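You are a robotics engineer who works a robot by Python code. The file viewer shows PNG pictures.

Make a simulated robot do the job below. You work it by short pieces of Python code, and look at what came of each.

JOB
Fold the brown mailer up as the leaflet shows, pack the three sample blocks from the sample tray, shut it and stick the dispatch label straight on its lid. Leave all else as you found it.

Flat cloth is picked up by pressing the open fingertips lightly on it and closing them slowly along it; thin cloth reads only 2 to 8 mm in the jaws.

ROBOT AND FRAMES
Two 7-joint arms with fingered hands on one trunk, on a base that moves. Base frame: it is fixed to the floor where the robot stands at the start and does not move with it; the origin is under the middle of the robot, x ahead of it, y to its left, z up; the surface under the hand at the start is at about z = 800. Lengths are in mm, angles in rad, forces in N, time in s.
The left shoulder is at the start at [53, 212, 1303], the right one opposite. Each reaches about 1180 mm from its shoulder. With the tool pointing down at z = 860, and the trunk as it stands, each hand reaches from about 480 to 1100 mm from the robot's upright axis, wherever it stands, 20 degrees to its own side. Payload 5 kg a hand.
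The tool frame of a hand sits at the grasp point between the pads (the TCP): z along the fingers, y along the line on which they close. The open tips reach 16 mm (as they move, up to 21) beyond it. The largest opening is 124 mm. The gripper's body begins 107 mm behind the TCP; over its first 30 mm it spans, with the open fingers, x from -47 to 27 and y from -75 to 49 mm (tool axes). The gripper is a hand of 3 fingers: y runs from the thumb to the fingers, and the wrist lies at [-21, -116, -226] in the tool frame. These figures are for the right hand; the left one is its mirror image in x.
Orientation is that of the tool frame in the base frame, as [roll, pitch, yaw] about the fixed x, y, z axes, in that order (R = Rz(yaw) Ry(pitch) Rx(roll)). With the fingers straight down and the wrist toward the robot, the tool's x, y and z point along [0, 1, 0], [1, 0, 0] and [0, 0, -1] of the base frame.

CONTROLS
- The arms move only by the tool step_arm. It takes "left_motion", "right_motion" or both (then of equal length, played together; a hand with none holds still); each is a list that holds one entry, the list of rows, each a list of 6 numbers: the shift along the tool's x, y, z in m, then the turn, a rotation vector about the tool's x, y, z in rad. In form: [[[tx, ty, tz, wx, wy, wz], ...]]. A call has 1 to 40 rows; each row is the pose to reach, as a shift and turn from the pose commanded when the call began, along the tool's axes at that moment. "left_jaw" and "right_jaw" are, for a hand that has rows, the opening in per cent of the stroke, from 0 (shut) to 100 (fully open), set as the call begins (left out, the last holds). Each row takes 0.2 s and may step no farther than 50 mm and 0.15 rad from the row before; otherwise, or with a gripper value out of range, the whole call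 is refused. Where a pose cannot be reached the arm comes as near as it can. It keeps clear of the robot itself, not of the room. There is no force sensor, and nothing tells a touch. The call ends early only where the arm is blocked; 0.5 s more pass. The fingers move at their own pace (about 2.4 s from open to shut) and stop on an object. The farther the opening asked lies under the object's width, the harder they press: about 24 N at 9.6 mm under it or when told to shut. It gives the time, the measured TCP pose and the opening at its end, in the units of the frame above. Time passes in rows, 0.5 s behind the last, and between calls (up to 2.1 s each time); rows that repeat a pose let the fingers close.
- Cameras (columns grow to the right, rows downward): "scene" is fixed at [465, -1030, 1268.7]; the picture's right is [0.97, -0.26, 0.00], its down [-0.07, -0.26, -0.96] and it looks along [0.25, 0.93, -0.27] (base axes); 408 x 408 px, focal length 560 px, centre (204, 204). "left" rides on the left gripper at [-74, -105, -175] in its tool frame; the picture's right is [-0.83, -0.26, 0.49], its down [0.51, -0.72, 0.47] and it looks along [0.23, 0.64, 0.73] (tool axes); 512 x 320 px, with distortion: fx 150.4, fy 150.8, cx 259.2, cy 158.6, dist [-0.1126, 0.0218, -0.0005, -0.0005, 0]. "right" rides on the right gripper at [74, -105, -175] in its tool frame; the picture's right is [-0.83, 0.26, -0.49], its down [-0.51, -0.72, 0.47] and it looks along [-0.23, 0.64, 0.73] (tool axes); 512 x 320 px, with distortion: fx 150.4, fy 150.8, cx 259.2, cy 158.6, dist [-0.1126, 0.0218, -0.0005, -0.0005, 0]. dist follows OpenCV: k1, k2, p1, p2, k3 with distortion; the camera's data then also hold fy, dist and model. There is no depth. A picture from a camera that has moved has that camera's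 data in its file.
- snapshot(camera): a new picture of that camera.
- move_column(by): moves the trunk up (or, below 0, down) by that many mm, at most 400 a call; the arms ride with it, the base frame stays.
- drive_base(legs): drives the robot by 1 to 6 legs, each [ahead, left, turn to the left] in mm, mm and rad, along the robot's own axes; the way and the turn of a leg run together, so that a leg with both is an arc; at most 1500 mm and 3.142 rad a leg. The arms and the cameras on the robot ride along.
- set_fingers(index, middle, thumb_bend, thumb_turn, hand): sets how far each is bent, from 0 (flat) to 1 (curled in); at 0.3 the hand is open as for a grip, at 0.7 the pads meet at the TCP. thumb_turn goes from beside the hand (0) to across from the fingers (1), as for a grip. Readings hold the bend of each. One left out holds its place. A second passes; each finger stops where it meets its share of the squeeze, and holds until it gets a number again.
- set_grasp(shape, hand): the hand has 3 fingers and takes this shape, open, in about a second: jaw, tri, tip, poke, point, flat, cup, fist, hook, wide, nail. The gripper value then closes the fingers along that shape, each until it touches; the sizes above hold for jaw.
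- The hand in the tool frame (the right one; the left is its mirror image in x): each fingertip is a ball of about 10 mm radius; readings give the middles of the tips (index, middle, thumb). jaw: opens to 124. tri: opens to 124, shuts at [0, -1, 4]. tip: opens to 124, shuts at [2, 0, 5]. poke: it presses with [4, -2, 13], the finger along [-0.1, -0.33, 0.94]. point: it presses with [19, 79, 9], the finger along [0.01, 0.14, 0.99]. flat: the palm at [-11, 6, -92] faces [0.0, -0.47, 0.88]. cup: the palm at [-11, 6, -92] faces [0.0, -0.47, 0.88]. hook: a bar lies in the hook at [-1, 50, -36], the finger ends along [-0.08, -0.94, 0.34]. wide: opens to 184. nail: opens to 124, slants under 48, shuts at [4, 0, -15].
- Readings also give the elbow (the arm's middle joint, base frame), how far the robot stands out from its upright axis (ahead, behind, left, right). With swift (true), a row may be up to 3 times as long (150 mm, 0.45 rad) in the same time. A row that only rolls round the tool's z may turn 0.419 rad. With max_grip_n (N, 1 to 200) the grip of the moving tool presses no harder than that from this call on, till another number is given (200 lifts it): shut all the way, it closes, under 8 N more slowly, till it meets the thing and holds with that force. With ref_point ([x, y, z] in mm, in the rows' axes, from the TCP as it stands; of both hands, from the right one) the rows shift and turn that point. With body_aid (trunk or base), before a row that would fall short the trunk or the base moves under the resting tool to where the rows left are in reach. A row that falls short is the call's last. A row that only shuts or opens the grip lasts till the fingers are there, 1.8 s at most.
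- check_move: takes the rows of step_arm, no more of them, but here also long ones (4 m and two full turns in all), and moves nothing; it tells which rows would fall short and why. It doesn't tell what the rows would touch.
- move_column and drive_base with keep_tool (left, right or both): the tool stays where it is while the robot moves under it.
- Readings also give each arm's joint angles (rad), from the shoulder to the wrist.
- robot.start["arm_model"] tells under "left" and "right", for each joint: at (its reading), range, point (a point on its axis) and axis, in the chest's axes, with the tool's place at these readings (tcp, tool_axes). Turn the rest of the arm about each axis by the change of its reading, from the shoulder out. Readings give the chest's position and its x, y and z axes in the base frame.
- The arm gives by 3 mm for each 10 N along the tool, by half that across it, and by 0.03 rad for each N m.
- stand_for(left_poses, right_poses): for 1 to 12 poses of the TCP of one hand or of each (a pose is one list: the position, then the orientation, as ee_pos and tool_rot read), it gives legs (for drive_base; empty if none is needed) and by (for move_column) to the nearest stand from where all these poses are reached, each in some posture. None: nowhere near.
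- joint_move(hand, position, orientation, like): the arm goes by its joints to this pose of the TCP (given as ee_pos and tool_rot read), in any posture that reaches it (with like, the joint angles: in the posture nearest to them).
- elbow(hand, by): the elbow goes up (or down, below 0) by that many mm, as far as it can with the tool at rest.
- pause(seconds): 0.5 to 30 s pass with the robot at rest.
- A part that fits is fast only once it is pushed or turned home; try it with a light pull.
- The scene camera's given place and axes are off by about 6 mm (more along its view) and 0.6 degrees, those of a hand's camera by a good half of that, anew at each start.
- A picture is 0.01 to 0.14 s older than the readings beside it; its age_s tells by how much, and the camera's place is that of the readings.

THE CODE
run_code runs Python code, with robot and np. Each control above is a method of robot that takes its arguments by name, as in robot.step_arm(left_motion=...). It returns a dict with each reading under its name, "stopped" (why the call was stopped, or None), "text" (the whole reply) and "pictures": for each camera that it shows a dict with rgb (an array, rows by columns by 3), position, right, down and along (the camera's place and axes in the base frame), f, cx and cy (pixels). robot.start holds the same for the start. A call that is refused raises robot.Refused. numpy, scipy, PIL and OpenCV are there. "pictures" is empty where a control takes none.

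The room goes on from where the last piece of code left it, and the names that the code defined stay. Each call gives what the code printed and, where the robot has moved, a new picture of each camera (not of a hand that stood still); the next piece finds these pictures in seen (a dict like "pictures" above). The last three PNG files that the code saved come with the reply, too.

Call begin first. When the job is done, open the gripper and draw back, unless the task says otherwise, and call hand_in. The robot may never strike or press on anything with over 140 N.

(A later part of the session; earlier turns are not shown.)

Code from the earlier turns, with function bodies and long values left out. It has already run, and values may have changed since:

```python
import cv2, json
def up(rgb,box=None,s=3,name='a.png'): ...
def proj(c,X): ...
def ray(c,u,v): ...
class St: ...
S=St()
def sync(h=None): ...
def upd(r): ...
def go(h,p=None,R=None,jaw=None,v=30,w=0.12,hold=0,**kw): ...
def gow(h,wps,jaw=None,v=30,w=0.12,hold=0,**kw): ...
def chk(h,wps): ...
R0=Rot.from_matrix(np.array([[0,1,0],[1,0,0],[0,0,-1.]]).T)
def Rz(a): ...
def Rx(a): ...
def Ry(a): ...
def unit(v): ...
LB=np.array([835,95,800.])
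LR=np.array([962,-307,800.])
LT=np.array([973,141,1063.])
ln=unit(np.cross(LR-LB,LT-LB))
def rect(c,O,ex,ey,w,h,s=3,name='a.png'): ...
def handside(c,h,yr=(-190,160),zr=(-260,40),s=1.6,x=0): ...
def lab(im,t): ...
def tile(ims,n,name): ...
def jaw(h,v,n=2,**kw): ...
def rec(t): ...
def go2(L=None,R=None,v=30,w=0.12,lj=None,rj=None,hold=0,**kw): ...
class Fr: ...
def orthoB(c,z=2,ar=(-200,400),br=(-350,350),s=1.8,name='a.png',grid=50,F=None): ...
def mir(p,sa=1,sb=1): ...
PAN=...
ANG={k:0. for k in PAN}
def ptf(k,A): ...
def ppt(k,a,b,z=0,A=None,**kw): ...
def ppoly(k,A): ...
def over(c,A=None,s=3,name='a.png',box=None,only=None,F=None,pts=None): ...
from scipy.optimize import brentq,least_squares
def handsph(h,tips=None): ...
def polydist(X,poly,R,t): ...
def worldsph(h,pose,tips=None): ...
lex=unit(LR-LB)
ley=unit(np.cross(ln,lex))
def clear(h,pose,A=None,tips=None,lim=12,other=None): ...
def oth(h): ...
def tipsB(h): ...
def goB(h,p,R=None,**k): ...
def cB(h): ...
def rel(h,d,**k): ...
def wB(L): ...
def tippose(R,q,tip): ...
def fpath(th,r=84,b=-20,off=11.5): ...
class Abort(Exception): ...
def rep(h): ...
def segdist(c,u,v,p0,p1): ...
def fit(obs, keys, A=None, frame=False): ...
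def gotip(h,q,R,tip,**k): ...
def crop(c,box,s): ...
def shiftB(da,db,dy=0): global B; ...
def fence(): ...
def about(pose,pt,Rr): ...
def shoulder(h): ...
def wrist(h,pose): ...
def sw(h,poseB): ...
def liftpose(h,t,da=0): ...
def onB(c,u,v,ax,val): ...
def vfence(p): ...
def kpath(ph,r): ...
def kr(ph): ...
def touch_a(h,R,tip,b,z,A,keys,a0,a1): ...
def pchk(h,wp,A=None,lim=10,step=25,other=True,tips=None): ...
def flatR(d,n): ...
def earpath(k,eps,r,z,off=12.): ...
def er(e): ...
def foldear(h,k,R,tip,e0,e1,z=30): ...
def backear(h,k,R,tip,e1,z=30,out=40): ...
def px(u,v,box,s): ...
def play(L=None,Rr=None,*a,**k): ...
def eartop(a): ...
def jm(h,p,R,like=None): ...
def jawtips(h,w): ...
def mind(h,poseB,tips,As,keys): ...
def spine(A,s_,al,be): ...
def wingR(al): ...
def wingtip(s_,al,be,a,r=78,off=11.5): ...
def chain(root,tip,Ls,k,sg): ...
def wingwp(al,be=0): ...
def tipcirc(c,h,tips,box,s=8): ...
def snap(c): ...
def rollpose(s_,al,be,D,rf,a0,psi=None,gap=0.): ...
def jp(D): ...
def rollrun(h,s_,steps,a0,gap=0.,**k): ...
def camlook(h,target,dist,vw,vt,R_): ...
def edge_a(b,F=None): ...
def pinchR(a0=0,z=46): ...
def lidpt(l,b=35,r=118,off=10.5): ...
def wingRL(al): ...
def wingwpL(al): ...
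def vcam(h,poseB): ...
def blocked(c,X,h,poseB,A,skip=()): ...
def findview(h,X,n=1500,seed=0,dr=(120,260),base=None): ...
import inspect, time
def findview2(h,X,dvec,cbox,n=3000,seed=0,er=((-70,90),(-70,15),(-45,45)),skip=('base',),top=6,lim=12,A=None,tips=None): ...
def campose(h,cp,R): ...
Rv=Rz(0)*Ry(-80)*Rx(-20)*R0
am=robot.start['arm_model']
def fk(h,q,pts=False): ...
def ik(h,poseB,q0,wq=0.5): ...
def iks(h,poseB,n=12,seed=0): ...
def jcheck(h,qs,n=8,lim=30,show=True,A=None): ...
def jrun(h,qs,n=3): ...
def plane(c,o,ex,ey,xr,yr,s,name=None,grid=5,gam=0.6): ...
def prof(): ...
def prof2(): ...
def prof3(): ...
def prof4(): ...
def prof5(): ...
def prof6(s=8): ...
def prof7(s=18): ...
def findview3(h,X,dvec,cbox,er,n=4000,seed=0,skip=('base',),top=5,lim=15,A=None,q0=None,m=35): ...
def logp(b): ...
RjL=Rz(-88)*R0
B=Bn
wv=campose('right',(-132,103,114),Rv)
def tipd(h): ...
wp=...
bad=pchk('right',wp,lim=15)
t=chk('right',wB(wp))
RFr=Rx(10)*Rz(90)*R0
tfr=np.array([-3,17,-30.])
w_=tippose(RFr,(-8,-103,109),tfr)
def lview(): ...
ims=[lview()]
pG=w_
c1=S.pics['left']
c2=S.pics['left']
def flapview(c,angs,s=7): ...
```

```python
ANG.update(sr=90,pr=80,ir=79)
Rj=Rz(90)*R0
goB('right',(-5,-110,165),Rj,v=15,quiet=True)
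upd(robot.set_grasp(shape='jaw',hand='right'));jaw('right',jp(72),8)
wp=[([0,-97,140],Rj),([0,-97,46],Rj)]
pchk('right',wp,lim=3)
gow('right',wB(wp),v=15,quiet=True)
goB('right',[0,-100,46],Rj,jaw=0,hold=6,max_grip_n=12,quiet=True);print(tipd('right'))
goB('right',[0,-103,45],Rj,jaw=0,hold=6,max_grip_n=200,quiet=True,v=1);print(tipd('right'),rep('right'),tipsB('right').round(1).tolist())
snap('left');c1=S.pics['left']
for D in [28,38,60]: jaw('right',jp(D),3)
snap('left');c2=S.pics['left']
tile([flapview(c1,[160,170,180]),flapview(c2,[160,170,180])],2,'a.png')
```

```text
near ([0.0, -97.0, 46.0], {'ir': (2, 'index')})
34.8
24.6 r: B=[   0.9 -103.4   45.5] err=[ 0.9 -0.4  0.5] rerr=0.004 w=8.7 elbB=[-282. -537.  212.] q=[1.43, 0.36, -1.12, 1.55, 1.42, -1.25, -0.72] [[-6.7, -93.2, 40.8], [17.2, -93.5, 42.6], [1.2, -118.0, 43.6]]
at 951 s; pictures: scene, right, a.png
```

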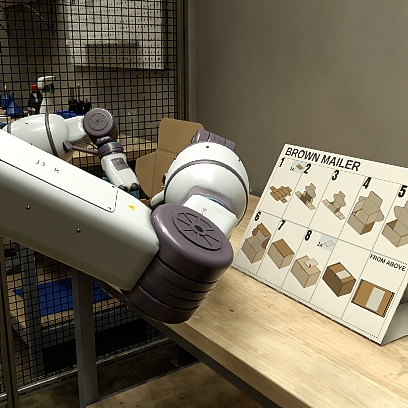

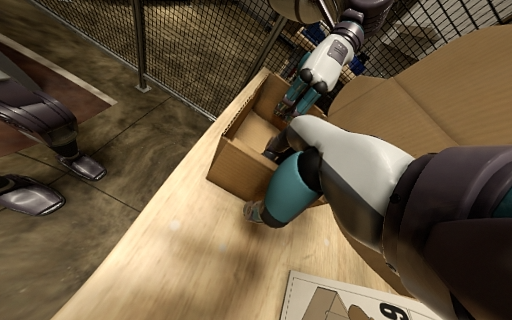

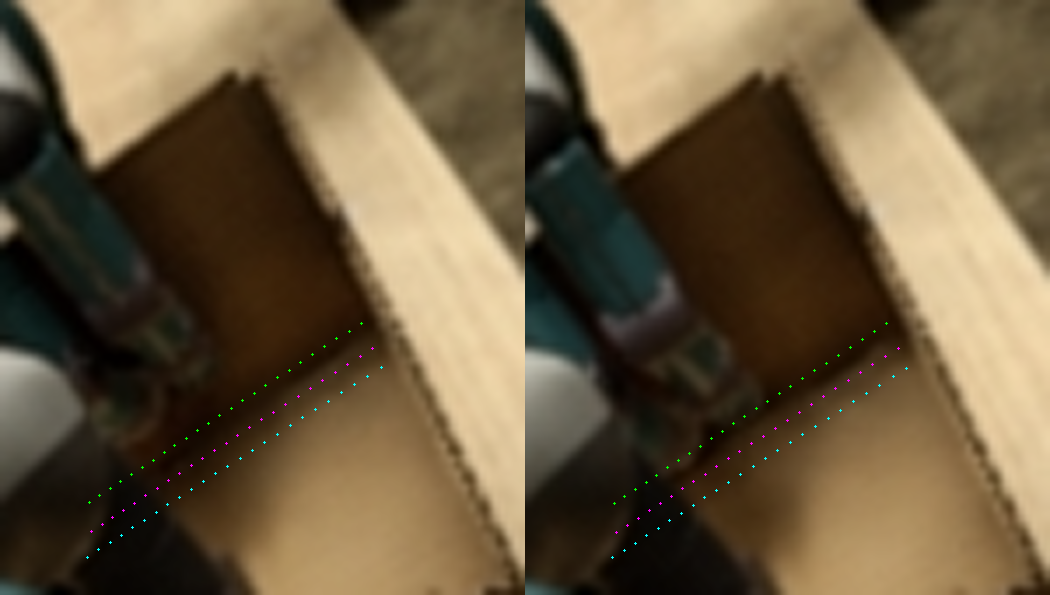

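```python
ANG.update(pr=80,ir=100)
jaw('right',jp(70),2)
gow('right',wB([([0,-103,135],Rj),([-15,-130,160],Rj)]),v=15,quiet=True)
upd(robot.set_grasp(shape='fist',hand='right'));upd(robot.pause(seconds=0.8))
upd(robot.set_fingers(hand='right',thumb_bend=0.3,thumb_turn=1.0));upd(robot.pause(seconds=0.8))
w_=tippose(RFr,(-8,-101,107),tfr)
gow('right',wB([(w_[0]+[0,0,30],RFr),(w_[0]+[0,0,4],RFr)]),v=10,quiet=True)
for dz in [0,3,7,10,13]:
    goB('right',w_[0]+[0,0.1*dz,-dz],RFr,v=2,quiet=True,tol=18);print(dz,rep('right')[:62],S.last['right_fingertips'][:2])
for dz in [7,3,0,-3]:
    goB('right',w_[0]+[0,0.1*dz,-dz],RFr,v=2,quiet=True,tol=18);print(dz,rep('right')[:62])
goB('right',w_[0]+[-10,-15,75],RFr,v=15,quiet=True)
snap('left');tile([flapview(S.pics['left'],[160,170,180])],1,'a.png')
```

```text
0 r: B=[ -11.5 -113.4   76.7] err=[-0.5 -0.9  2.2] rerr=0.005 w= [[9.6, -7.0, -69.3], [-13.5, -9.0, -69.9]]
3 r: B=[ -10.4 -112.9   73.8] err=[ 0.6 -0.7  2.3] rerr=0.007 w= [[9.6, -7.0, -69.3], [-14.1, -8.1, -69.6]]
7 r: B=[ -10.  -112.6   73.3] err=[ 1.  -0.7  5.8] rerr=0.012 w= [[9.6, -7.0, -69.3], [-14.1, -8.1, -69.6]]
10 r: B=[ -11.2 -111.    73. ] err=[-0.2  0.5  8.5] rerr=0.016 w= [[9.6, -7.0, -69.3], [-13.4, -7.6, -70.7]]
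13 r: B=[ -10.4 -111.3   73.9] err=[ 0.6 -0.1 12.4] rerr=0.020 w= [[9.6, -7.0, -69.3], [-13.4, -7.6, -70.7]]
7 r: B=[ -11.3 -112.    73.8] err=[-0.3 -0.2  6.3] rerr=0.014 w=
3 r: B=[ -12.5 -112.3   73.9] err=[-1.5 -0.1  2.4] rerr=0.008 w=
0 r: B=[ -11.9 -113.2   76. ] err=[-0.9 -0.7  1.5] rerr=0.006 w=
-3 r: B=[ -10.9 -113.8   78.9] err=[ 0.1 -1.   1.4] rerr=0.004 w=
at 969 s; pictures: scene, right, a.png
```

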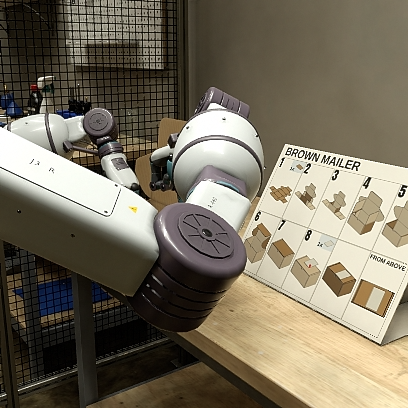

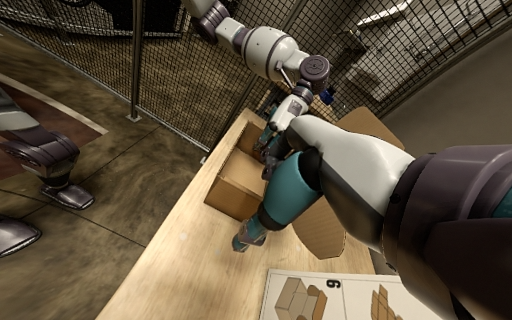

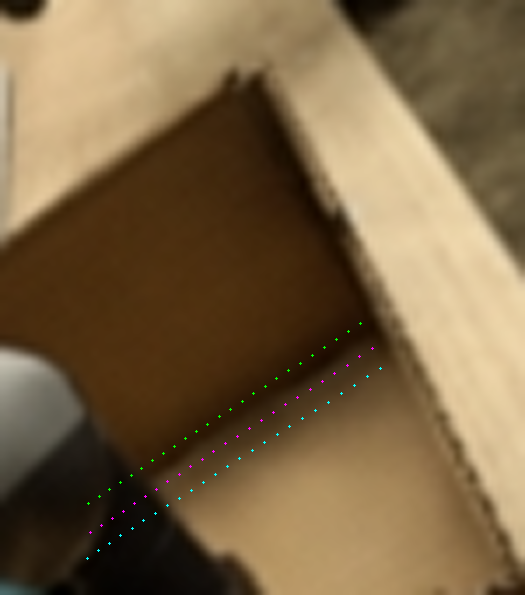

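```python
ANG.update(pr=85,ir=95)
jaw('left',jp(60),5)
gow('left',wB([([-5,105,140],RjL),([-60,170,220],RjL)]),v=20,quiet=True)
upd(robot.set_grasp(shape='jaw',hand='right'))
for k in ['stands out','robot x, y, heading','trunk travel left (down, up)','chest position']: print(k,S.last[k])
T=Fr(np.array([0,0,800.]),20.)
print('robot uv',T.i(np.array(S.last['robot x, y, heading'][:2]+[800])),'shoulders',T.i(shoulder('left')),T.i(shoulder('right')),'box',T.i(B.o))
print(T.i(LB),T.i(LT) if 'LT' in globals() else None,T.i(LR) if 'LR' in globals() else None)
print(rep('left'));print(rep('right'));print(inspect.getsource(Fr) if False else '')
for c in ['scene','left','right']: snap(c)
up(S.pics['right']['rgb'],None,2.5,'a.png')
```

```text
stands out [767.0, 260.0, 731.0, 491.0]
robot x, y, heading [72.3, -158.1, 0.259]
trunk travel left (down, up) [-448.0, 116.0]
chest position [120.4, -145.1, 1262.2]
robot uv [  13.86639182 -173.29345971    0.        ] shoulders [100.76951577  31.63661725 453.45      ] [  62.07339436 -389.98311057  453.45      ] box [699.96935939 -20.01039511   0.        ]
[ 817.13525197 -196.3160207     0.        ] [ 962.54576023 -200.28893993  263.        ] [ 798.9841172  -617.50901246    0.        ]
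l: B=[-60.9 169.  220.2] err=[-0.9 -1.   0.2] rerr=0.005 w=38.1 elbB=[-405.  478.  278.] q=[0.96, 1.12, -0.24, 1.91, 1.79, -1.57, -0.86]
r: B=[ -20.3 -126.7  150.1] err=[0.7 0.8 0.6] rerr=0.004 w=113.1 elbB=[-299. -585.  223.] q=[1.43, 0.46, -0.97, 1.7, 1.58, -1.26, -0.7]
at 976 s; pictures: scene, right, left, a.png
```

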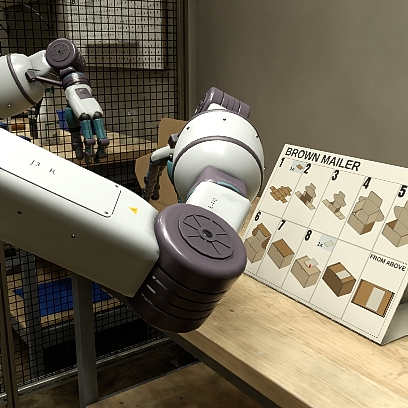

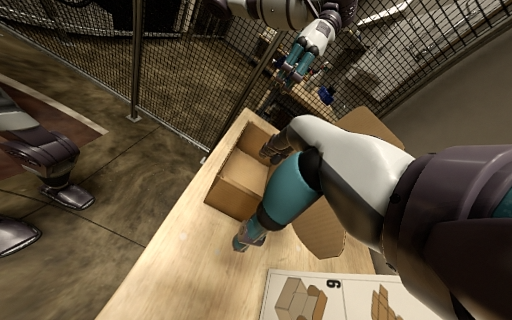

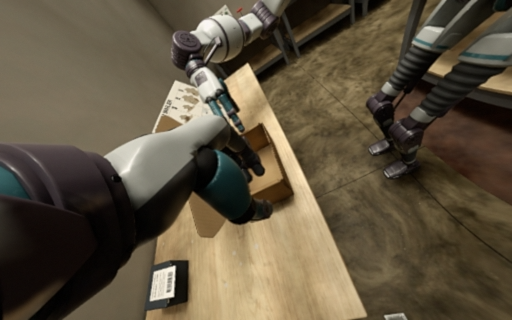

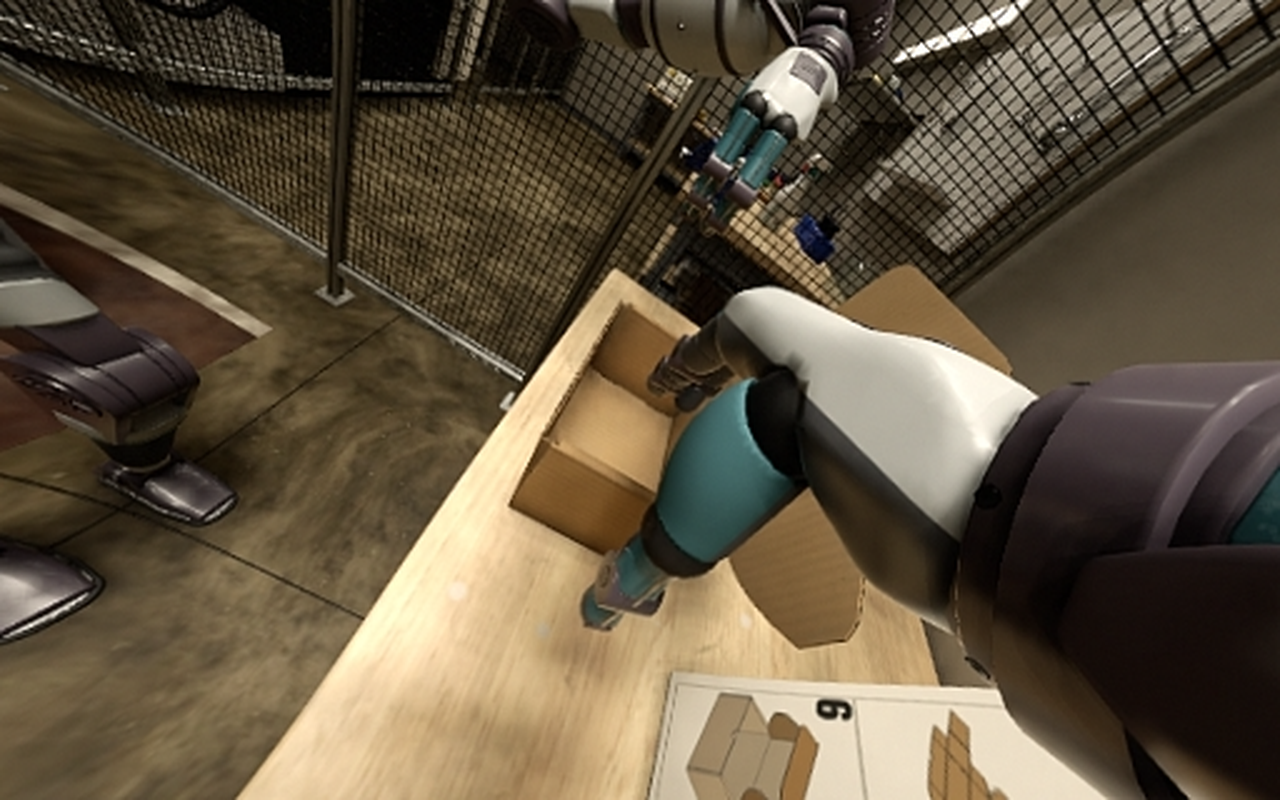

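```python
def onT(c,u,v,ax,val):
    d=T.R.inv().apply(ray(c,u,v));p=T.i(c['position']);return (p+d*(val-p[ax])/d[ax]).round(1)
c=S.pics['right']
print('knee/ankle L',onT(c,198/2.5,370/2.5,1,-70),'toe L',onT(c,238/2.5,500/2.5,2,-790),'toe R',onT(c,105/2.5,580/2.5,2,-790))
def TB(p,R): # table-frame pose -> B pose
    pw,Rw=T.pose(np.array(p,float),R);return B.i(pw),B.R.inv()*Rw
def cT(h): p,R=S.cmd[h];return T.i(p),T.R.inv()*R
wl=[TB((520,270,300),Rz(-88)*R0)];wr=[TB((660,-170,230),Rz(80)*R0),TB((590,-330,380),Rz(10)*Ry(-10)*R0)]
pchk('left',wl,lim=25);pchk('right',wr,lim=25)
t1=chk('left',wB(wl));t2=chk('right',wB(wr));print(t1,t2,sw('left',wl[-1]),sw('right',wr[-1]))
if 'every row' in t1 and 'every row' in t2:
    go2(wB(wl),wB(wr),v=25,rj=60,lj=0);print(fence(),S.last['stands out'])
```

```text
knee/ankle L [ 224.4  -70.  -220. ] toe L [ 130.6  -46.1 -790. ] toe R [  99.5 -239.8 -790. ]
every row is in reach
left fingertips at the last pose, as now bent (base frame): [[399.0, 401.0, 1096.0], [422.0, 409.0, 1096.0], [385.0, 460.0, 1097.0]] every row is in reach
right fingertips at the last pose, as now bent (base frame): [[722.0, -65.0, 1189.0], [735.0, -86.0, 1188.0], [605.0, -143.0, 1166.0]] 567 402
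l: B=[-170.6  295.8  300.2] err=[-0.9 -0.4  0.2] rerr=0.004 w=0.1 elbB=[-523.  521.  307.] q=[0.38, 1.23, 0.53, 1.98, 2.01, -1.78, -0.96]
r: B=[-121.1 -304.7  381.6] err=[-0.4  1.2  1.6] rerr=0.008 w=74.8 elbB=[-359. -721.  362.] q=[1.69, 0.82, -0.81, 2.41, 1.0, -1.73, 1.02]
177 [669.0, 260.0, 763.0, 636.0]
at 979 s; pictures: scene, right, left
```

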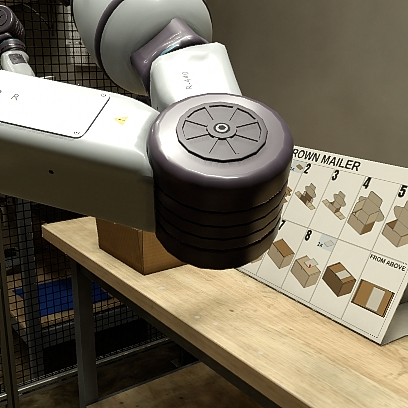

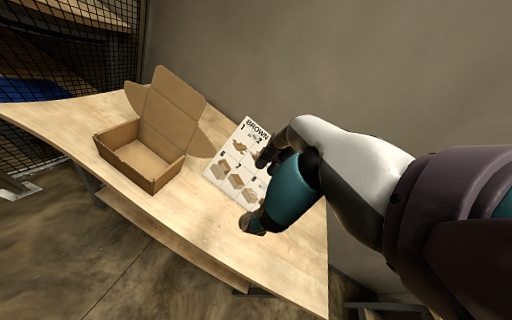

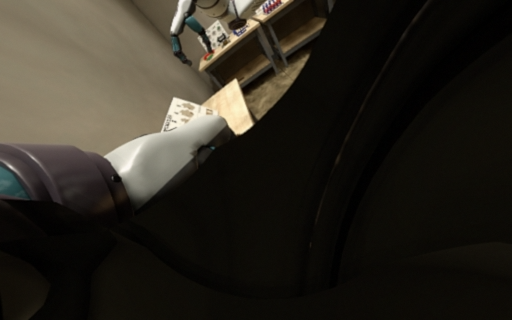

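```python
r=upd(robot.elbow(hand='left',by=-80));sync();print(rep('left'),fence())
r=upd(robot.drive_base(legs=[[260,0,0]]));sync();print(r['stopped'],S.last['robot x, y, heading'],fence())
print(cT('left')[0].round(),cT('right')[0].round(),T.i(shoulder('right')).round())
```

```text
l: B=[-171.1  295.7  300.4] err=[0. 0. 0.] rerr=0.000 w=0.1 elbB=[-474.  478.  229.] q=[0.62, 1.03, 0.47, 1.98, 1.9, -2.0, -0.87] 218
None [325.5, -92.2, 0.248] 246
[782. 244. 300.] [ 850. -355.  382.] [ 323. -416.  454.]
at 983 s; pictures: scene, right, left
```

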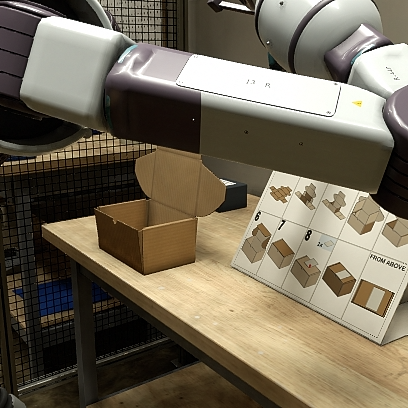

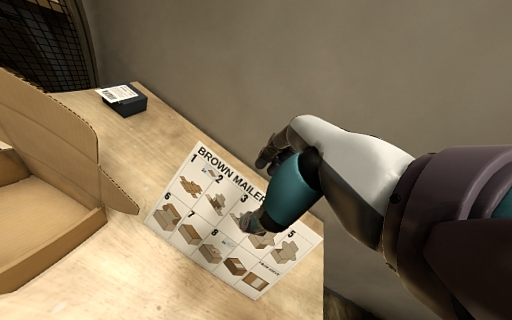

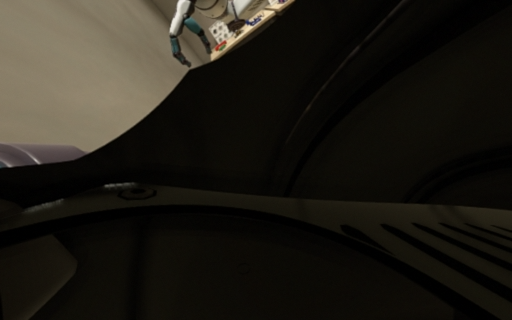

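```python
def armclear(h,q=None):
    q=S.last[h+'_joint angles'] if q is None else q
    J=fk(h,q,True)[2];t=np.linspace(0,1,25)[:,None];P_=np.r_[J[4]+(J[5]-J[4])*t,J[1]+(J[3]-J[1])*t]
    d={'leaflet':polydist(P_,[(0,0),(425,0),(425,303),(0,303)],np.c_[lex,ley,ln],LB).min()-62}
    X=B.i(P_);d['box']=min(polydist(X,PAN[k][3],*ptf(k,ANG)).min() for k in PAN)-62
    U=T.i(P_);d['table']=np.linalg.norm(np.c_[np.maximum(588-U[:,0],0),np.maximum(U[:,1]-358,0),np.maximum(U[:,2],0)],axis=1).min()-62
    return {k:int(v) for k,v in d.items()}
wl=[TB((720,215,235),Rz(-55)*Ry(-15)*R0)];q,e=ik('left',wl[0],np.array(S.last['left_joint angles']));print(q.round(2),e,sw('left',wl[0]),armclear('left',q));pchk('left',wl,lim=25)
wr=[TB((1090,-400,370),Rz(0)*Ry(5)*R0),TB((1150,-400,270),Rz(0)*Ry(12)*R0)]
q=np.array(S.last['right_joint angles'])
for w_ in wr:
    q,e=ik('right',w_,q);print(q.round(2),e,sw('right',w_),armclear('right',q))
pchk('right',wr,lim=25);print(chk('left',wB(wl)),chk('right',wB(wr)))
```

```text
[ 0.35  0.6   0.91  2.27  1.67 -1.88 -0.57] 0.001111129114018662 456 {'leaflet': 564, 'box': 234, 'table': 150}
[ 1.82  0.57 -0.94  1.61  0.99 -1.69  0.71] 0.0014531189861842154 688 {'leaflet': 164, 'box': 409, 'table': 327}
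[ 1.77  0.47 -1.    1.35  0.97 -1.59  0.6 ] 0.0005297070062780418 763 {'leaflet': 100, 'box': 375, 'table': 300}
every row is in reach
left fingertips at the last pose, as now bent (base frame): [[605.0, 437.0, 1032.0], [614.0, 459.0, 1033.0], [598.0, 451.0, 1031.0]] every row is in reach
right fingertips at the last pose, as now bent (base frame): [[1255.0, 40.0, 1054.0], [1264.0, 17.0, 1054.0], [1172.0, 1.0, 1074.0]]
at 983 s; pictures: scene
```

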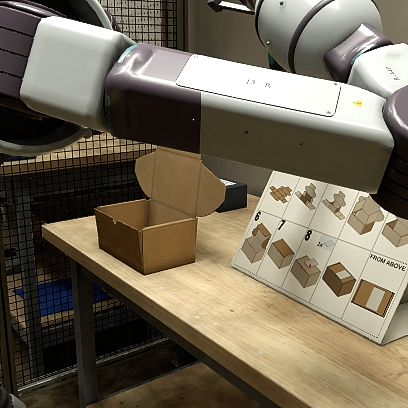

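```python
gow('left',wB(wl),v=20);print(fence())
gow('right',wB(wr[:1]),v=25);print(armclear('right'));snap('right');cT1=S.pics['right']
gow('right',wB(wr[1:]),v=20);print(armclear('right'));snap('right');cT2=S.pics['right']
up(cT1['rgb'],None,2.5,'a.png');up(cT2['rgb'],None,2.5,'b.png')
```

```text
l: B=[ 26.8 234.7 236.2] err=[-1.5  0.5  1.2] rerr=0.002 w=0.1 elbB=[-383.  389.  130.] q=[0.11, 0.74, 0.93, 2.27, 1.75, -1.64, -0.61]
305
r: B=[ 375.7 -393.3  369.2] err=[-0.8  0.1 -0.8] rerr=0.003 w=75.0 elbB=[ -13. -666.  388.] q=[1.82, 0.57, -0.94, 1.62, 0.99, -1.69, 0.72]
{'leaflet': 164, 'box': 408, 'table': 327}
r: B=[ 435.9 -396.5  268. ] err=[-0.6 -1.  -2. ] rerr=0.003 w=75.0 elbB=[  12. -626.  363.] q=[1.77, 0.47, -1.0, 1.35, 0.97, -1.59, 0.6]
{'leaflet': 98, 'box': 374, 'table': 299}
at 990 s; pictures: scene, right, left, a.png, b.png
```

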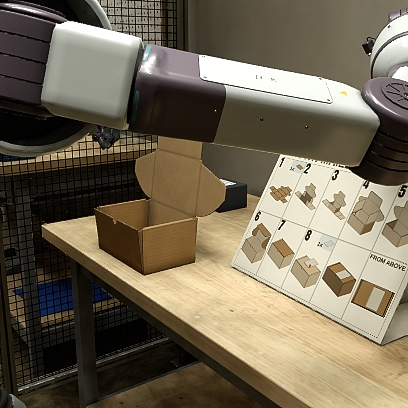

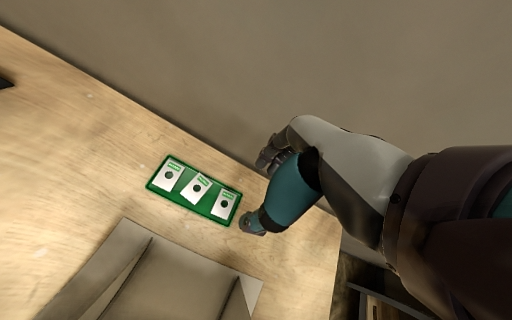

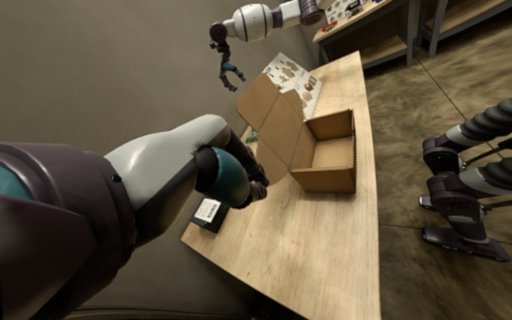

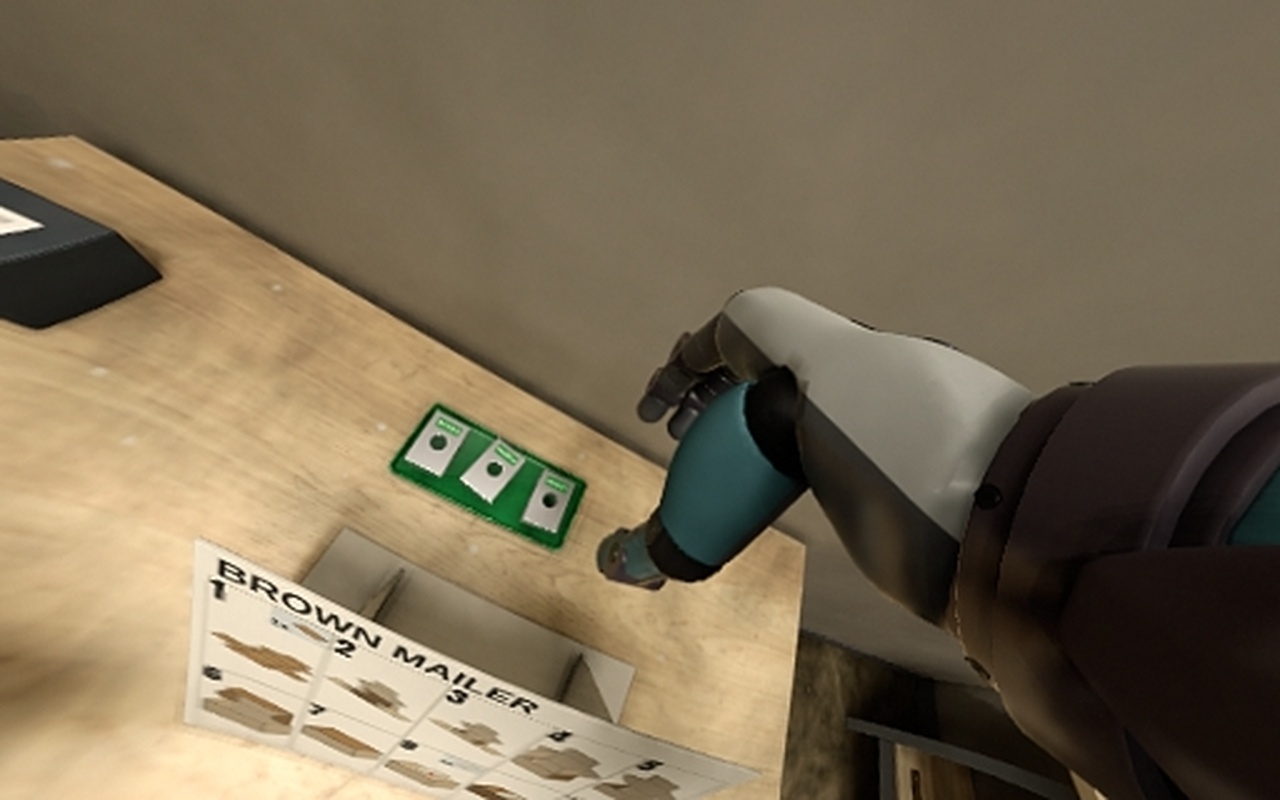

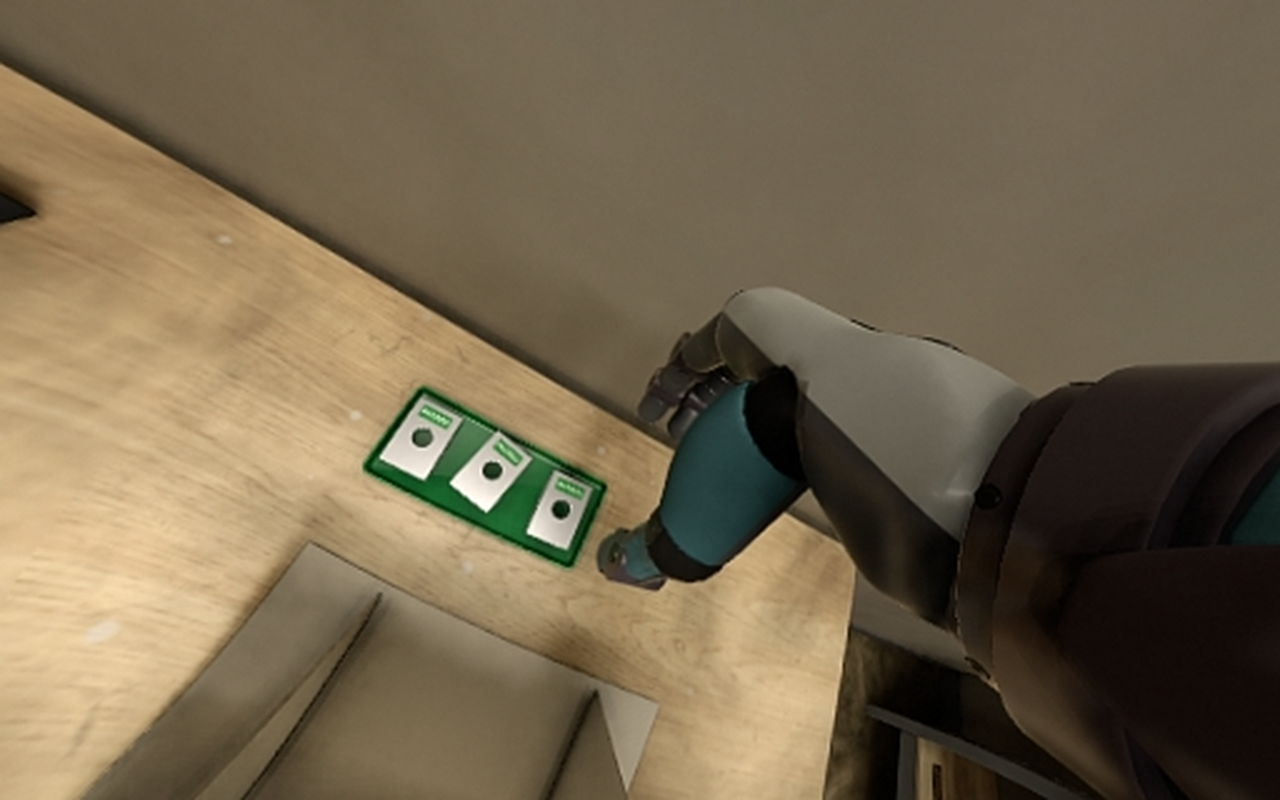

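```python
def goT(h,p,R=None,**k): return go(h,T.p(np.array(p,float)),None if R is None else T.R*R,**k)
def pre(h,wps,lim=25):
    q=np.array(S.last[h+'_joint angles'])
    for w_ in wps:
        q,e=ik(h,w_,q);print('  ',q.round(2),round(e,1),sw(h,w_),armclear(h,q))
    return pchk(h,wps,lim=lim)
Rt=Ry(15)*R0
wr=[TB((1150,-470,170),Rt),TB((1150,-330,170),Rt)];pre('right',wr)
gow('right',wB(wr[:1]),v=20);print(armclear('right'));snap('right');cT3=S.pics['right']
gow('right',wB(wr[1:]),v=20);print(armclear('right'));snap('right');cT4=S.pics['right']
up(cT3['rgb'],(80,110,280,260),6,'a.png');up(cT4['rgb'],(130,130,300,280),6,'b.png')
```

```text
[ 1.66  0.55 -1.01  1.29  0.98 -1.48  0.5 ] 0.0 778 {'leaflet': 42, 'box': 378, 'table': 260}
   [ 1.68  0.37 -1.06  1.3   0.91 -1.53  0.66] 0.0 777 {'leaflet': 34, 'box': 294, 'table': 256}
r: B=[ 434.3 -464.8  168.1] err=[ 0.2  0.6 -1.9] rerr=0.005 w=75.0 elbB=[ -20. -653.  318.] q=[1.66, 0.55, -1.01, 1.3, 0.98, -1.48, 0.5]
{'leaflet': 39, 'box': 377, 'table': 257}
r: B=[ 437.4 -326.2  168.3] err=[-1.6 -0.7 -1.7] rerr=0.005 w=75.0 elbB=[  23. -583.  316.] q=[1.67, 0.37, -1.05, 1.3, 0.9, -1.53, 0.66]
{'leaflet': 31, 'box': 293, 'table': 251}
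at 994 s; pictures: scene, right, a.png, b.png
```

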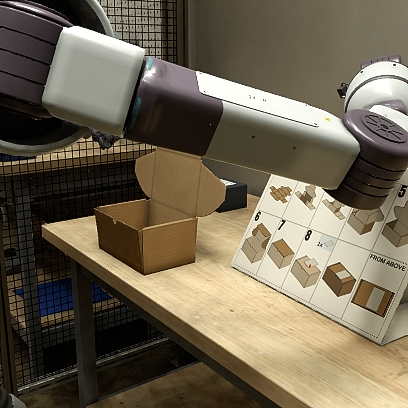

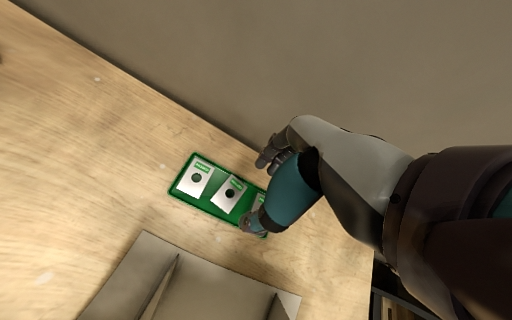

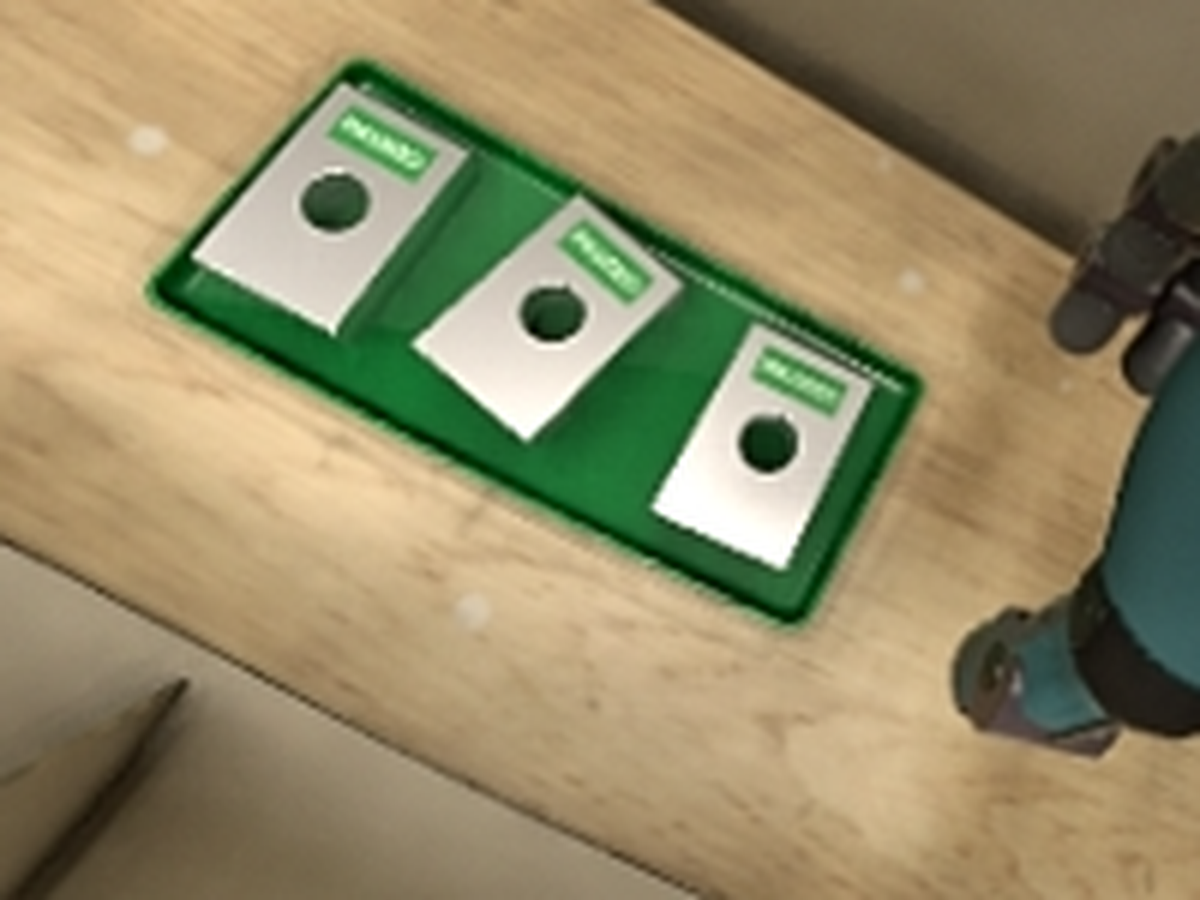

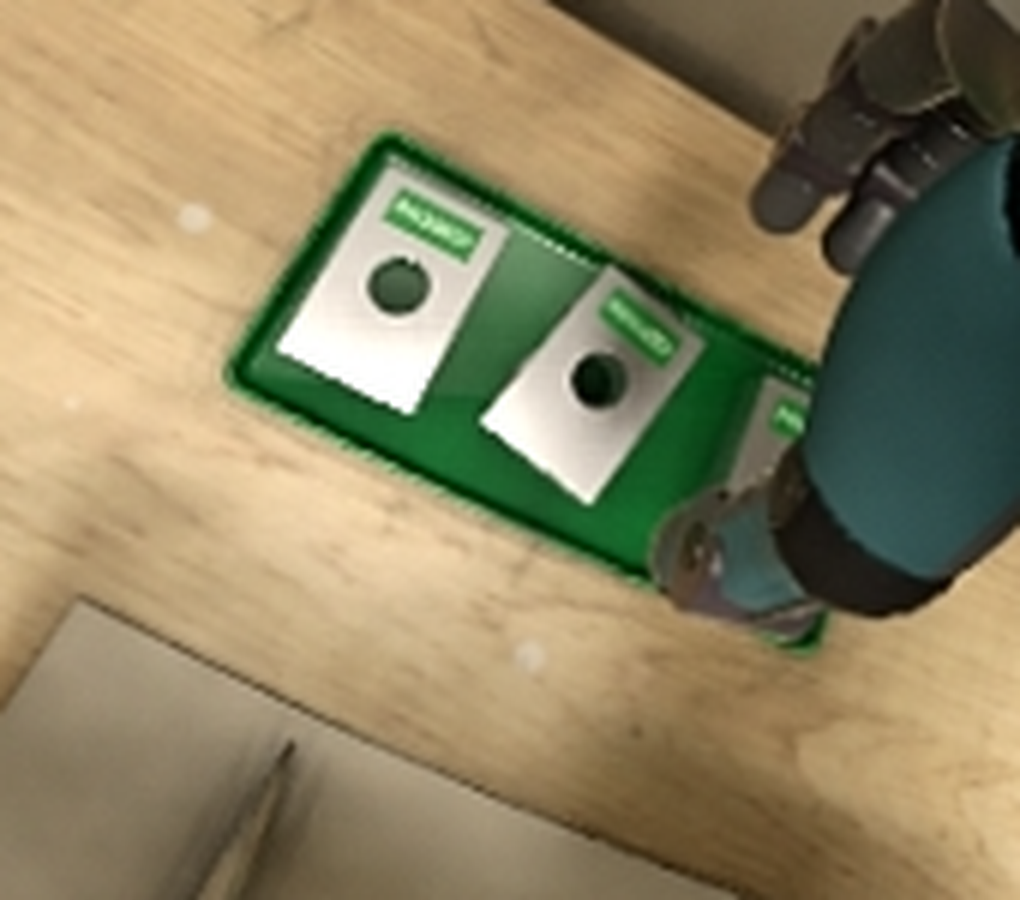

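```python
def t2(p,q):
    u1=(80+p[0]/6,110+p[1]/6);u2=(130+q[0]/6,130+q[1]/6)
    o=[cT3['position'],cT4['position']];d=[unit(ray(cT3,*u1)),unit(ray(cT4,*u2))]
    A_=sum(np.eye(3)-np.outer(x,x) for x in d);b_=sum((np.eye(3)-np.outer(x,x))@np.array(y) for x,y in zip(d,o))
    return T.i(np.linalg.solve(A_,b_)).round(1)
for n,p,q in [('spot',(147,141),(194,217)),('spot',(472,610),(530,657)),('b1',(472,152),(511,228)),('b1',(335,332),(413,413)),('b1',(192,253),(277,350)),('b1 hole',(335,202),(398,285)),
 ('b2',(580,195),(610,263)),('b2',(683,287),(706,346)),('b2',(527,440),(590,505)),('b2',(411,344),(481,421)),('tray',(355,57),(388,130)),('tray',(145,293),(223,377)),('tray',(800,632),(810,657))]:
    print(n,t2(p,q))
```

```text
spot [1134.5 -164.2    1.2]
spot [1050.8 -348.     2.4]
b1 [1183.1 -265.1   28. ]
b1 [1108.5 -267.5   29.2]
b1 [1107.1 -218.5   32.4]
b1 hole [1144.4 -240.9   29.3]
b2 [1189.6 -304.1   28.5]
b2 [1178.9 -352.5   29.1]
b2 [1107.4 -337.5   30.1]
b2 [1116.5 -289.2   29.8]
tray [1194.6 -206.9   18.4]
tray [1090.9 -205.9   14. ]
tray [1091.3 -450.8   11.3]
at 994 s; pictures: none, as the robot has not moved
```

```python
def rectfit(P_):
    P_=np.array(P_)[:,:2];c=P_.mean(0);e1=(P_[0]-P_[3]+P_[1]-P_[2])/2;e2=(P_[0]-P_[1]+P_[3]-P_[2])/2
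    return c.round(1),round(np.degrees(np.arctan2(e1[1],e1[0])),1),round(np.degrees(np.arctan2(e2[1],e2[0]))-90,1),np.linalg.norm(e1).round(1),np.linalg.norm(e2).round(1)
BL=[]
for cs_ in [[(345,83),(472,152),(335,332),(192,253)],[(580,195),(683,287),(527,440),(411,344)],[(750,323),(870,379),(785,570),(652,510)]]:
    P_=[onT(cT3,80+u/6,110+v/6,2,29) for u,v in cs_];r_=rectfit(P_);print(r_,np.array(P_)[:,:2].tolist());BL.append(r_)
print([onT(cT3,80+u/6,110+v/6,2,14) for u,v in [(355,57),(925,378),(800,632),(145,293)]])
def ikz(h,poseB,q0,ez):
    pw,Rw=B.pose(*poseB);rg=np.array(am[h]['range']);lo,hi=rg[:,0]+.05,rg[:,1]-.05
    def res(q):
        p,R,J=fk(h,q,True);return np.r_[p-pw,200*(R*Rw.inv()).as_rotvec(),0.05*(J[3][2]-800-ez),0.1*(q-q0)]
    s=least_squares(res,np.clip(q0,lo+1e-3,hi-1e-3),bounds=(lo,hi));return s.x,np.linalg.norm(s.fun[:6])
for i in range(3):
    w_=TB((*BL[i][0],27),Rz(90+BL[i][1])*R0)
    for ez in [420,480,560]:
        q,e=ikz('right',w_,np.array([2.0,0.5,-1.4,1.0,1.4,-1.2,-0.6]),ez);print(i,sw('right',w_),q.round(2),round(e,1),T.i(fk('right',q,True)[2][3]).round(),armclear('right',q))
```

```text
(array([1146.4, -241.4]), np.float64(1.0), np.float64(1.3), np.float64(74.1), np.float64(49.9)) [[1182.5, -216.3], [1184.3, -265.3], [1109.5, -267.4], [1109.1, -216.7]]
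(array([1149.2, -320.8]), np.float64(-11.9), np.float64(-11.5), np.float64(73.8), np.float64(49.3)) [[1190.6, -304.2], [1180.1, -352.5], [1108.6, -337.3], [1117.7, -289.0]]
(array([1145.5, -406.3]), np.float64(3.9), np.float64(3.4), np.float64(74.3), np.float64(49.1)) [[1180.7, -379.5], [1184.4, -428.1], [1109.5, -433.6], [1107.3, -384.1]]
[array([1196.7, -204.4,   14. ]), array([1199.9, -448.8,   14. ]), array([1093.1, -450.4,   14. ]), array([1091.8, -205.9,   14. ])]
0 873 [ 1.99  0.17 -2.12  0.82  2.67 -0.97 -1.48] 0.0 [ 791. -514.  420.] {'leaflet': 23, 'box': 285, 'table': 190}
0 873 [ 2.03  0.15 -2.24  0.82  2.81 -0.95 -1.53] 0.2 [ 794. -504.  435.] {'leaflet': 32, 'box': 286, 'table': 190}
0 873 [ 2.03  0.15 -2.25  0.82  2.81 -0.94 -1.53] 0.6 [ 794. -504.  436.] {'leaflet': 32, 'box': 286, 'table': 190}
1 848 [ 1.98  0.35 -2.03  0.96  2.5  -0.84 -1.27] 0.0 [ 767. -594.  420.] {'leaflet': 12, 'box': 330, 'table': 190}
1 848 [ 2.08  0.29 -2.28  0.97  2.81 -0.79 -1.41] 0.1 [ 776. -572.  457.] {'leaflet': 31, 'box': 331, 'table': 190}
1 848 [ 2.08  0.29 -2.28  0.97  2.81 -0.79 -1.41] 0.5 [ 776. -572.  457.] {'leaflet': 31, 'box': 330, 'table': 190}
2 882 [ 1.99  0.33 -2.17  0.75  2.74 -1.14 -1.71] 0.0 [ 770. -586.  420.] {'leaflet': 22, 'box': 371, 'table': 190}
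2 882 [ 2.01  0.32 -2.24  0.76  2.81 -1.12 -1.73] 0.3 [ 772. -581.  428.] {'leaflet': 27, 'box': 371, 'table': 190}
2 882 [ 2.02  0.32 -2.24  0.76  2.81 -1.12 -1.73] 0.7 [ 772. -581.  429.] {'leaflet': 27, 'box': 371, 'table': 191}
at 994 s; pictures: none, as the robot has not moved
```

```python
goT('right',(1080,-380,380),Rz(20)*Ry(5)*R0,v=25)
def gpose(i,off,z):
    c,y=BL[i][0],(BL[i][1]+BL[i][2])/2;e=np.array([np.cos(np.radians(y)),np.sin(np.radians(y))])
    return TB((*(c-off*e),z),Rz(90+y)*R0)
cp0=list(S.last['chest position']);hd=S.last['robot x, y, heading'][2]
for fw,lf in [(60,0),(90,0),(80,-60)]:
    S.last['chest position']=list(np.array(cp0)+[fw*np.cos(hd)-lf*np.sin(hd),fw*np.sin(hd)+lf*np.cos(hd),0])
    for i,off in [(0,20),(2,20)]:
        for q0 in [[2.0,0.5,-1.8,1.0,2.3,-1.0,-1.2],[2.1,0.3,-2.2,1.0,-0.5,0.9,1.7]]:
            q,e=ikz('right',gpose(i,off,27),np.array(q0),540);print(fw,lf,i,q.round(2),round(e,1),T.i(fk('right',q,True)[2][3]).round(),armclear('right',q)['leaflet'])
S.last['chest position']=cp0
```

```text
r: B=[ 366.  -373.8  377.6] err=[-1.2 -0.8 -2.4] rerr=0.008 w=75.0 elbB=[ -13. -668.  388.] q=[1.81, 0.57, -0.9, 1.61, 1.13, -1.61, 0.4]
60 0 0 [ 2.15  0.26 -2.32  1.21  2.81 -0.72 -1.48] 0.2 [ 838. -563.  491.] 58
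60 0 0 [ 2.23  0.18 -2.52  1.21 -0.01  0.7   1.47] 0.1 [ 844. -527.  524.] 70
60 0 2 [ 2.15  0.46 -2.34  1.18  2.81 -0.89 -1.69] 0.2 [ 801. -652.  486.] 51
60 0 2 [ 2.21  0.39 -2.52  1.18 -0.11  0.87  1.32] 0.1 [ 811. -626.  513.] 63
90 0 0 [ 2.19  0.29 -2.35  1.33  2.81 -0.64 -1.46] 0.2 [ 862. -578.  507.] 70
90 0 0 [ 2.26  0.21 -2.52  1.33 -0.02  0.62  1.48] 0.0 [ 868. -544.  539.] 79
90 0 2 [ 2.19  0.5  -2.38  1.3   2.81 -0.82 -1.68] 0.2 [ 820. -670.  503.] 61
90 0 2 [ 2.25  0.44 -2.52  1.3  -0.14  0.8   1.35] 0.0 [ 830. -648.  526.] 71
80 -60 0 [ 2.16  0.19 -2.32  1.24  2.81 -0.65 -1.41] 0.2 [ 861. -590.  495.] 67
80 -60 0 [ 2.24  0.1  -2.52  1.24  0.03  0.63  1.51] 0.0 [ 864. -551.  530.] 77
80 -60 2 [ 2.17  0.41 -2.35  1.26  2.81 -0.8  -1.62] 0.2 [ 825. -691.  496.] 62
80 -60 2 [ 2.24  0.34 -2.52  1.26 -0.09  0.78  1.38] 0.0 [ 834. -662.  525.] 73
at 996 s; pictures: scene, right
```

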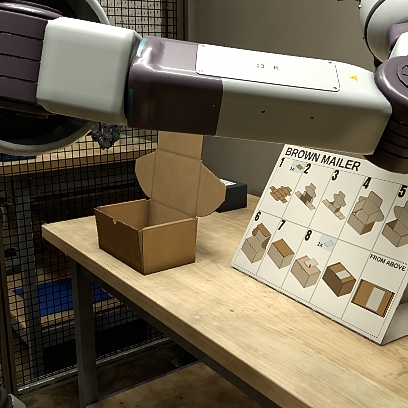

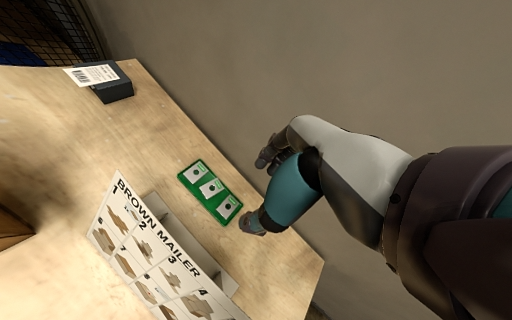

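```python
wl=[TB((690,255,265),Rz(-50)*Ry(-15)*R0)];pre('left',wl);gow('left',wB(wl),v=20);print(fence())
goT('right',(1020,-380,380),Rz(60)*R0,v=25)
r=upd(robot.drive_base(legs=[[70,0,0]]));sync();print(r['stopped'],S.last['robot x, y, heading'],fence(),T.i(shoulder('right')).round())
RG=Rz(93)*R0
wr=[TB((1120,-400,250),RG)];pre('right',wr);gow('right',wB(wr),v=25);print(armclear('right'))
r=upd(robot.elbow(hand='right',by=120));sync('right');print(rep('right'),armclear('right'))
```

```text
[ 0.09  0.73  1.09  2.27  1.8  -1.7  -0.56] 0.0 456 {'leaflet': 590, 'box': 306, 'table': 239}
l: B=[ -0.7 274.5 265.3] err=[-0.4 -0.7  0.3] rerr=0.005 w=0.1 elbB=[-397.  391.  136.] q=[0.08, 0.73, 1.09, 2.26, 1.8, -1.7, -0.56]
302
r: B=[ 307.8 -372.6  378.4] err=[ 0.5 -1.7 -1.6] rerr=0.005 w=75.0 elbB=[ -37. -690.  358.] q=[1.71, 0.63, -0.77, 1.65, 1.5, -1.56, -0.25]
None [396.8, -75.3, 0.249] 309 [ 391. -422.  455.]
   [ 1.61  0.52 -0.8   1.35  1.64 -1.67 -0.98] 0.0 762 {'leaflet': 33, 'box': 385, 'table': 246}
r: B=[ 408.1 -394.3  249.1] err=[ 1.6  0.1 -0.9] rerr=0.005 w=75.0 elbB=[  48. -657.  310.] q=[1.61, 0.53, -0.8, 1.35, 1.65, -1.67, -0.98]
{'leaflet': 33, 'box': 385, 'table': 246}
r: B=[ 408.2 -394.1  248.4] err=[0. 0. 0.] rerr=0.000 w=75.0 elbB=[  37. -706.  427.] q=[1.93, 0.66, -1.37, 1.35, 2.03, -1.36, -1.06] {'leaflet': 117, 'box': 433, 'table': 362}
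at 1004 s; pictures: scene, right, left
```

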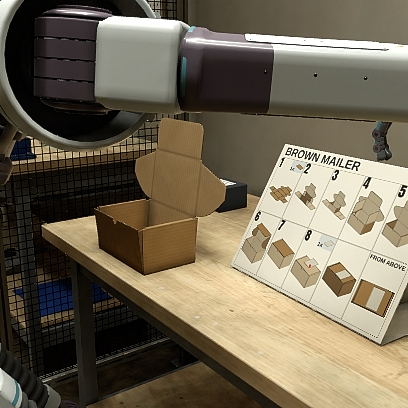

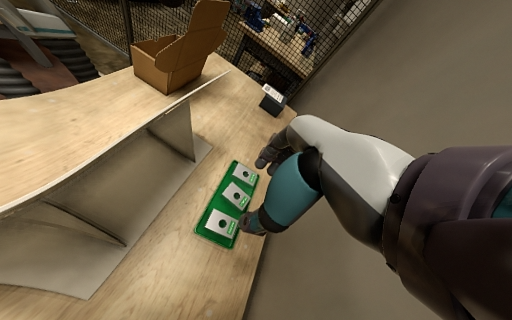

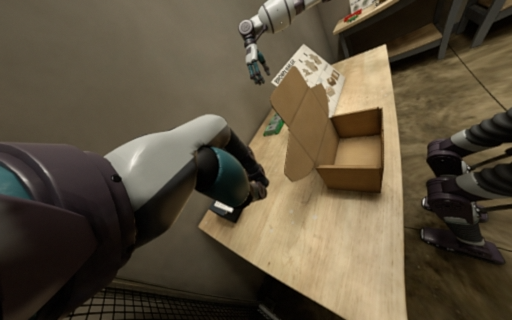

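```python
def elbup(q5=2.6,ez=540):
    for i in range(3):
        q=np.array(S.last['right_joint angles']);z0=S.last['right_elbow'][2]-800;cur=cB('right');best=0
        for dz in range(10,200,10):
            qq,e=ikz('right',cur,q,z0+dz)
            zz=fk('right',qq,True)[2][3][2]-800
            if e>0.5 or qq[4]>q5 or zz>ez or zz<z0+dz-5 or qq[2]<-2.42: break
            best=dz;q=qq
        if best<10: break
        upd(robot.elbow(hand='right',by=best));sync('right')
    print(rep('right'),armclear('right'))
elbup(2.5,600)
w_=gpose(2,20,150);pre('right',[w_,gpose(2,20,90),gpose(2,20,27)])
gow('right',wB([w_]),v=20,jaw=jp(80));elbup(2.55,600)
pre('right',[gpose(2,20,90),gpose(2,20,27)])
```

```text
r: B=[ 408.3 -394.6  248.4] err=[0. 0. 0.] rerr=0.000 w=75.0 elbB=[  35. -697.  546.] q=[2.29, 0.63, -1.98, 1.35, 2.47, -1.12, -1.27] {'leaflet': 185, 'box': 453, 'table': 410}
   [ 2.17  0.62 -2.    1.32  2.44 -1.05 -1.36] 0.0 772 {'leaflet': 111, 'box': 442, 'table': 313}
   [ 2.09  0.61 -2.    1.28  2.43 -1.   -1.42] 0.0 780 {'leaflet': 68, 'box': 423, 'table': 253}
   [ 2.    0.58 -2.    1.23  2.43 -0.96 -1.48] 0.0 794 {'leaflet': 23, 'box': 406, 'table': 190}
  near ([412.0, -402.0, 27.0], {'table': (12, 'index')})
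r: B=[ 410.9 -401.9  149.3] err=[-0.9  0.3 -0.7] rerr=0.008 w=59.6 elbB=[  47. -692.  500.] q=[2.17, 0.62, -1.99, 1.32, 2.43, -1.04, -1.35]
r: B=[ 411.  -402.3  148.8] err=[0. 0. 0.] rerr=0.000 w=59.6 elbB=[  52. -684.  521.] q=[2.22, 0.59, -2.11, 1.32, 2.54, -1.0, -1.42] {'leaflet': 122, 'box': 444, 'table': 313}
   [ 2.13  0.58 -2.11  1.28  2.53 -0.96 -1.47] 0.0 781 {'leaflet': 78, 'box': 424, 'table': 253}
   [ 2.04  0.55 -2.11  1.22  2.53 -0.93 -1.53] 0.0 795 {'leaflet': 34, 'box': 406, 'table': 190}
  near ([412.0, -402.0, 27.0], {'table': (12, 'index')})
at 1008 s; pictures: scene, right
```

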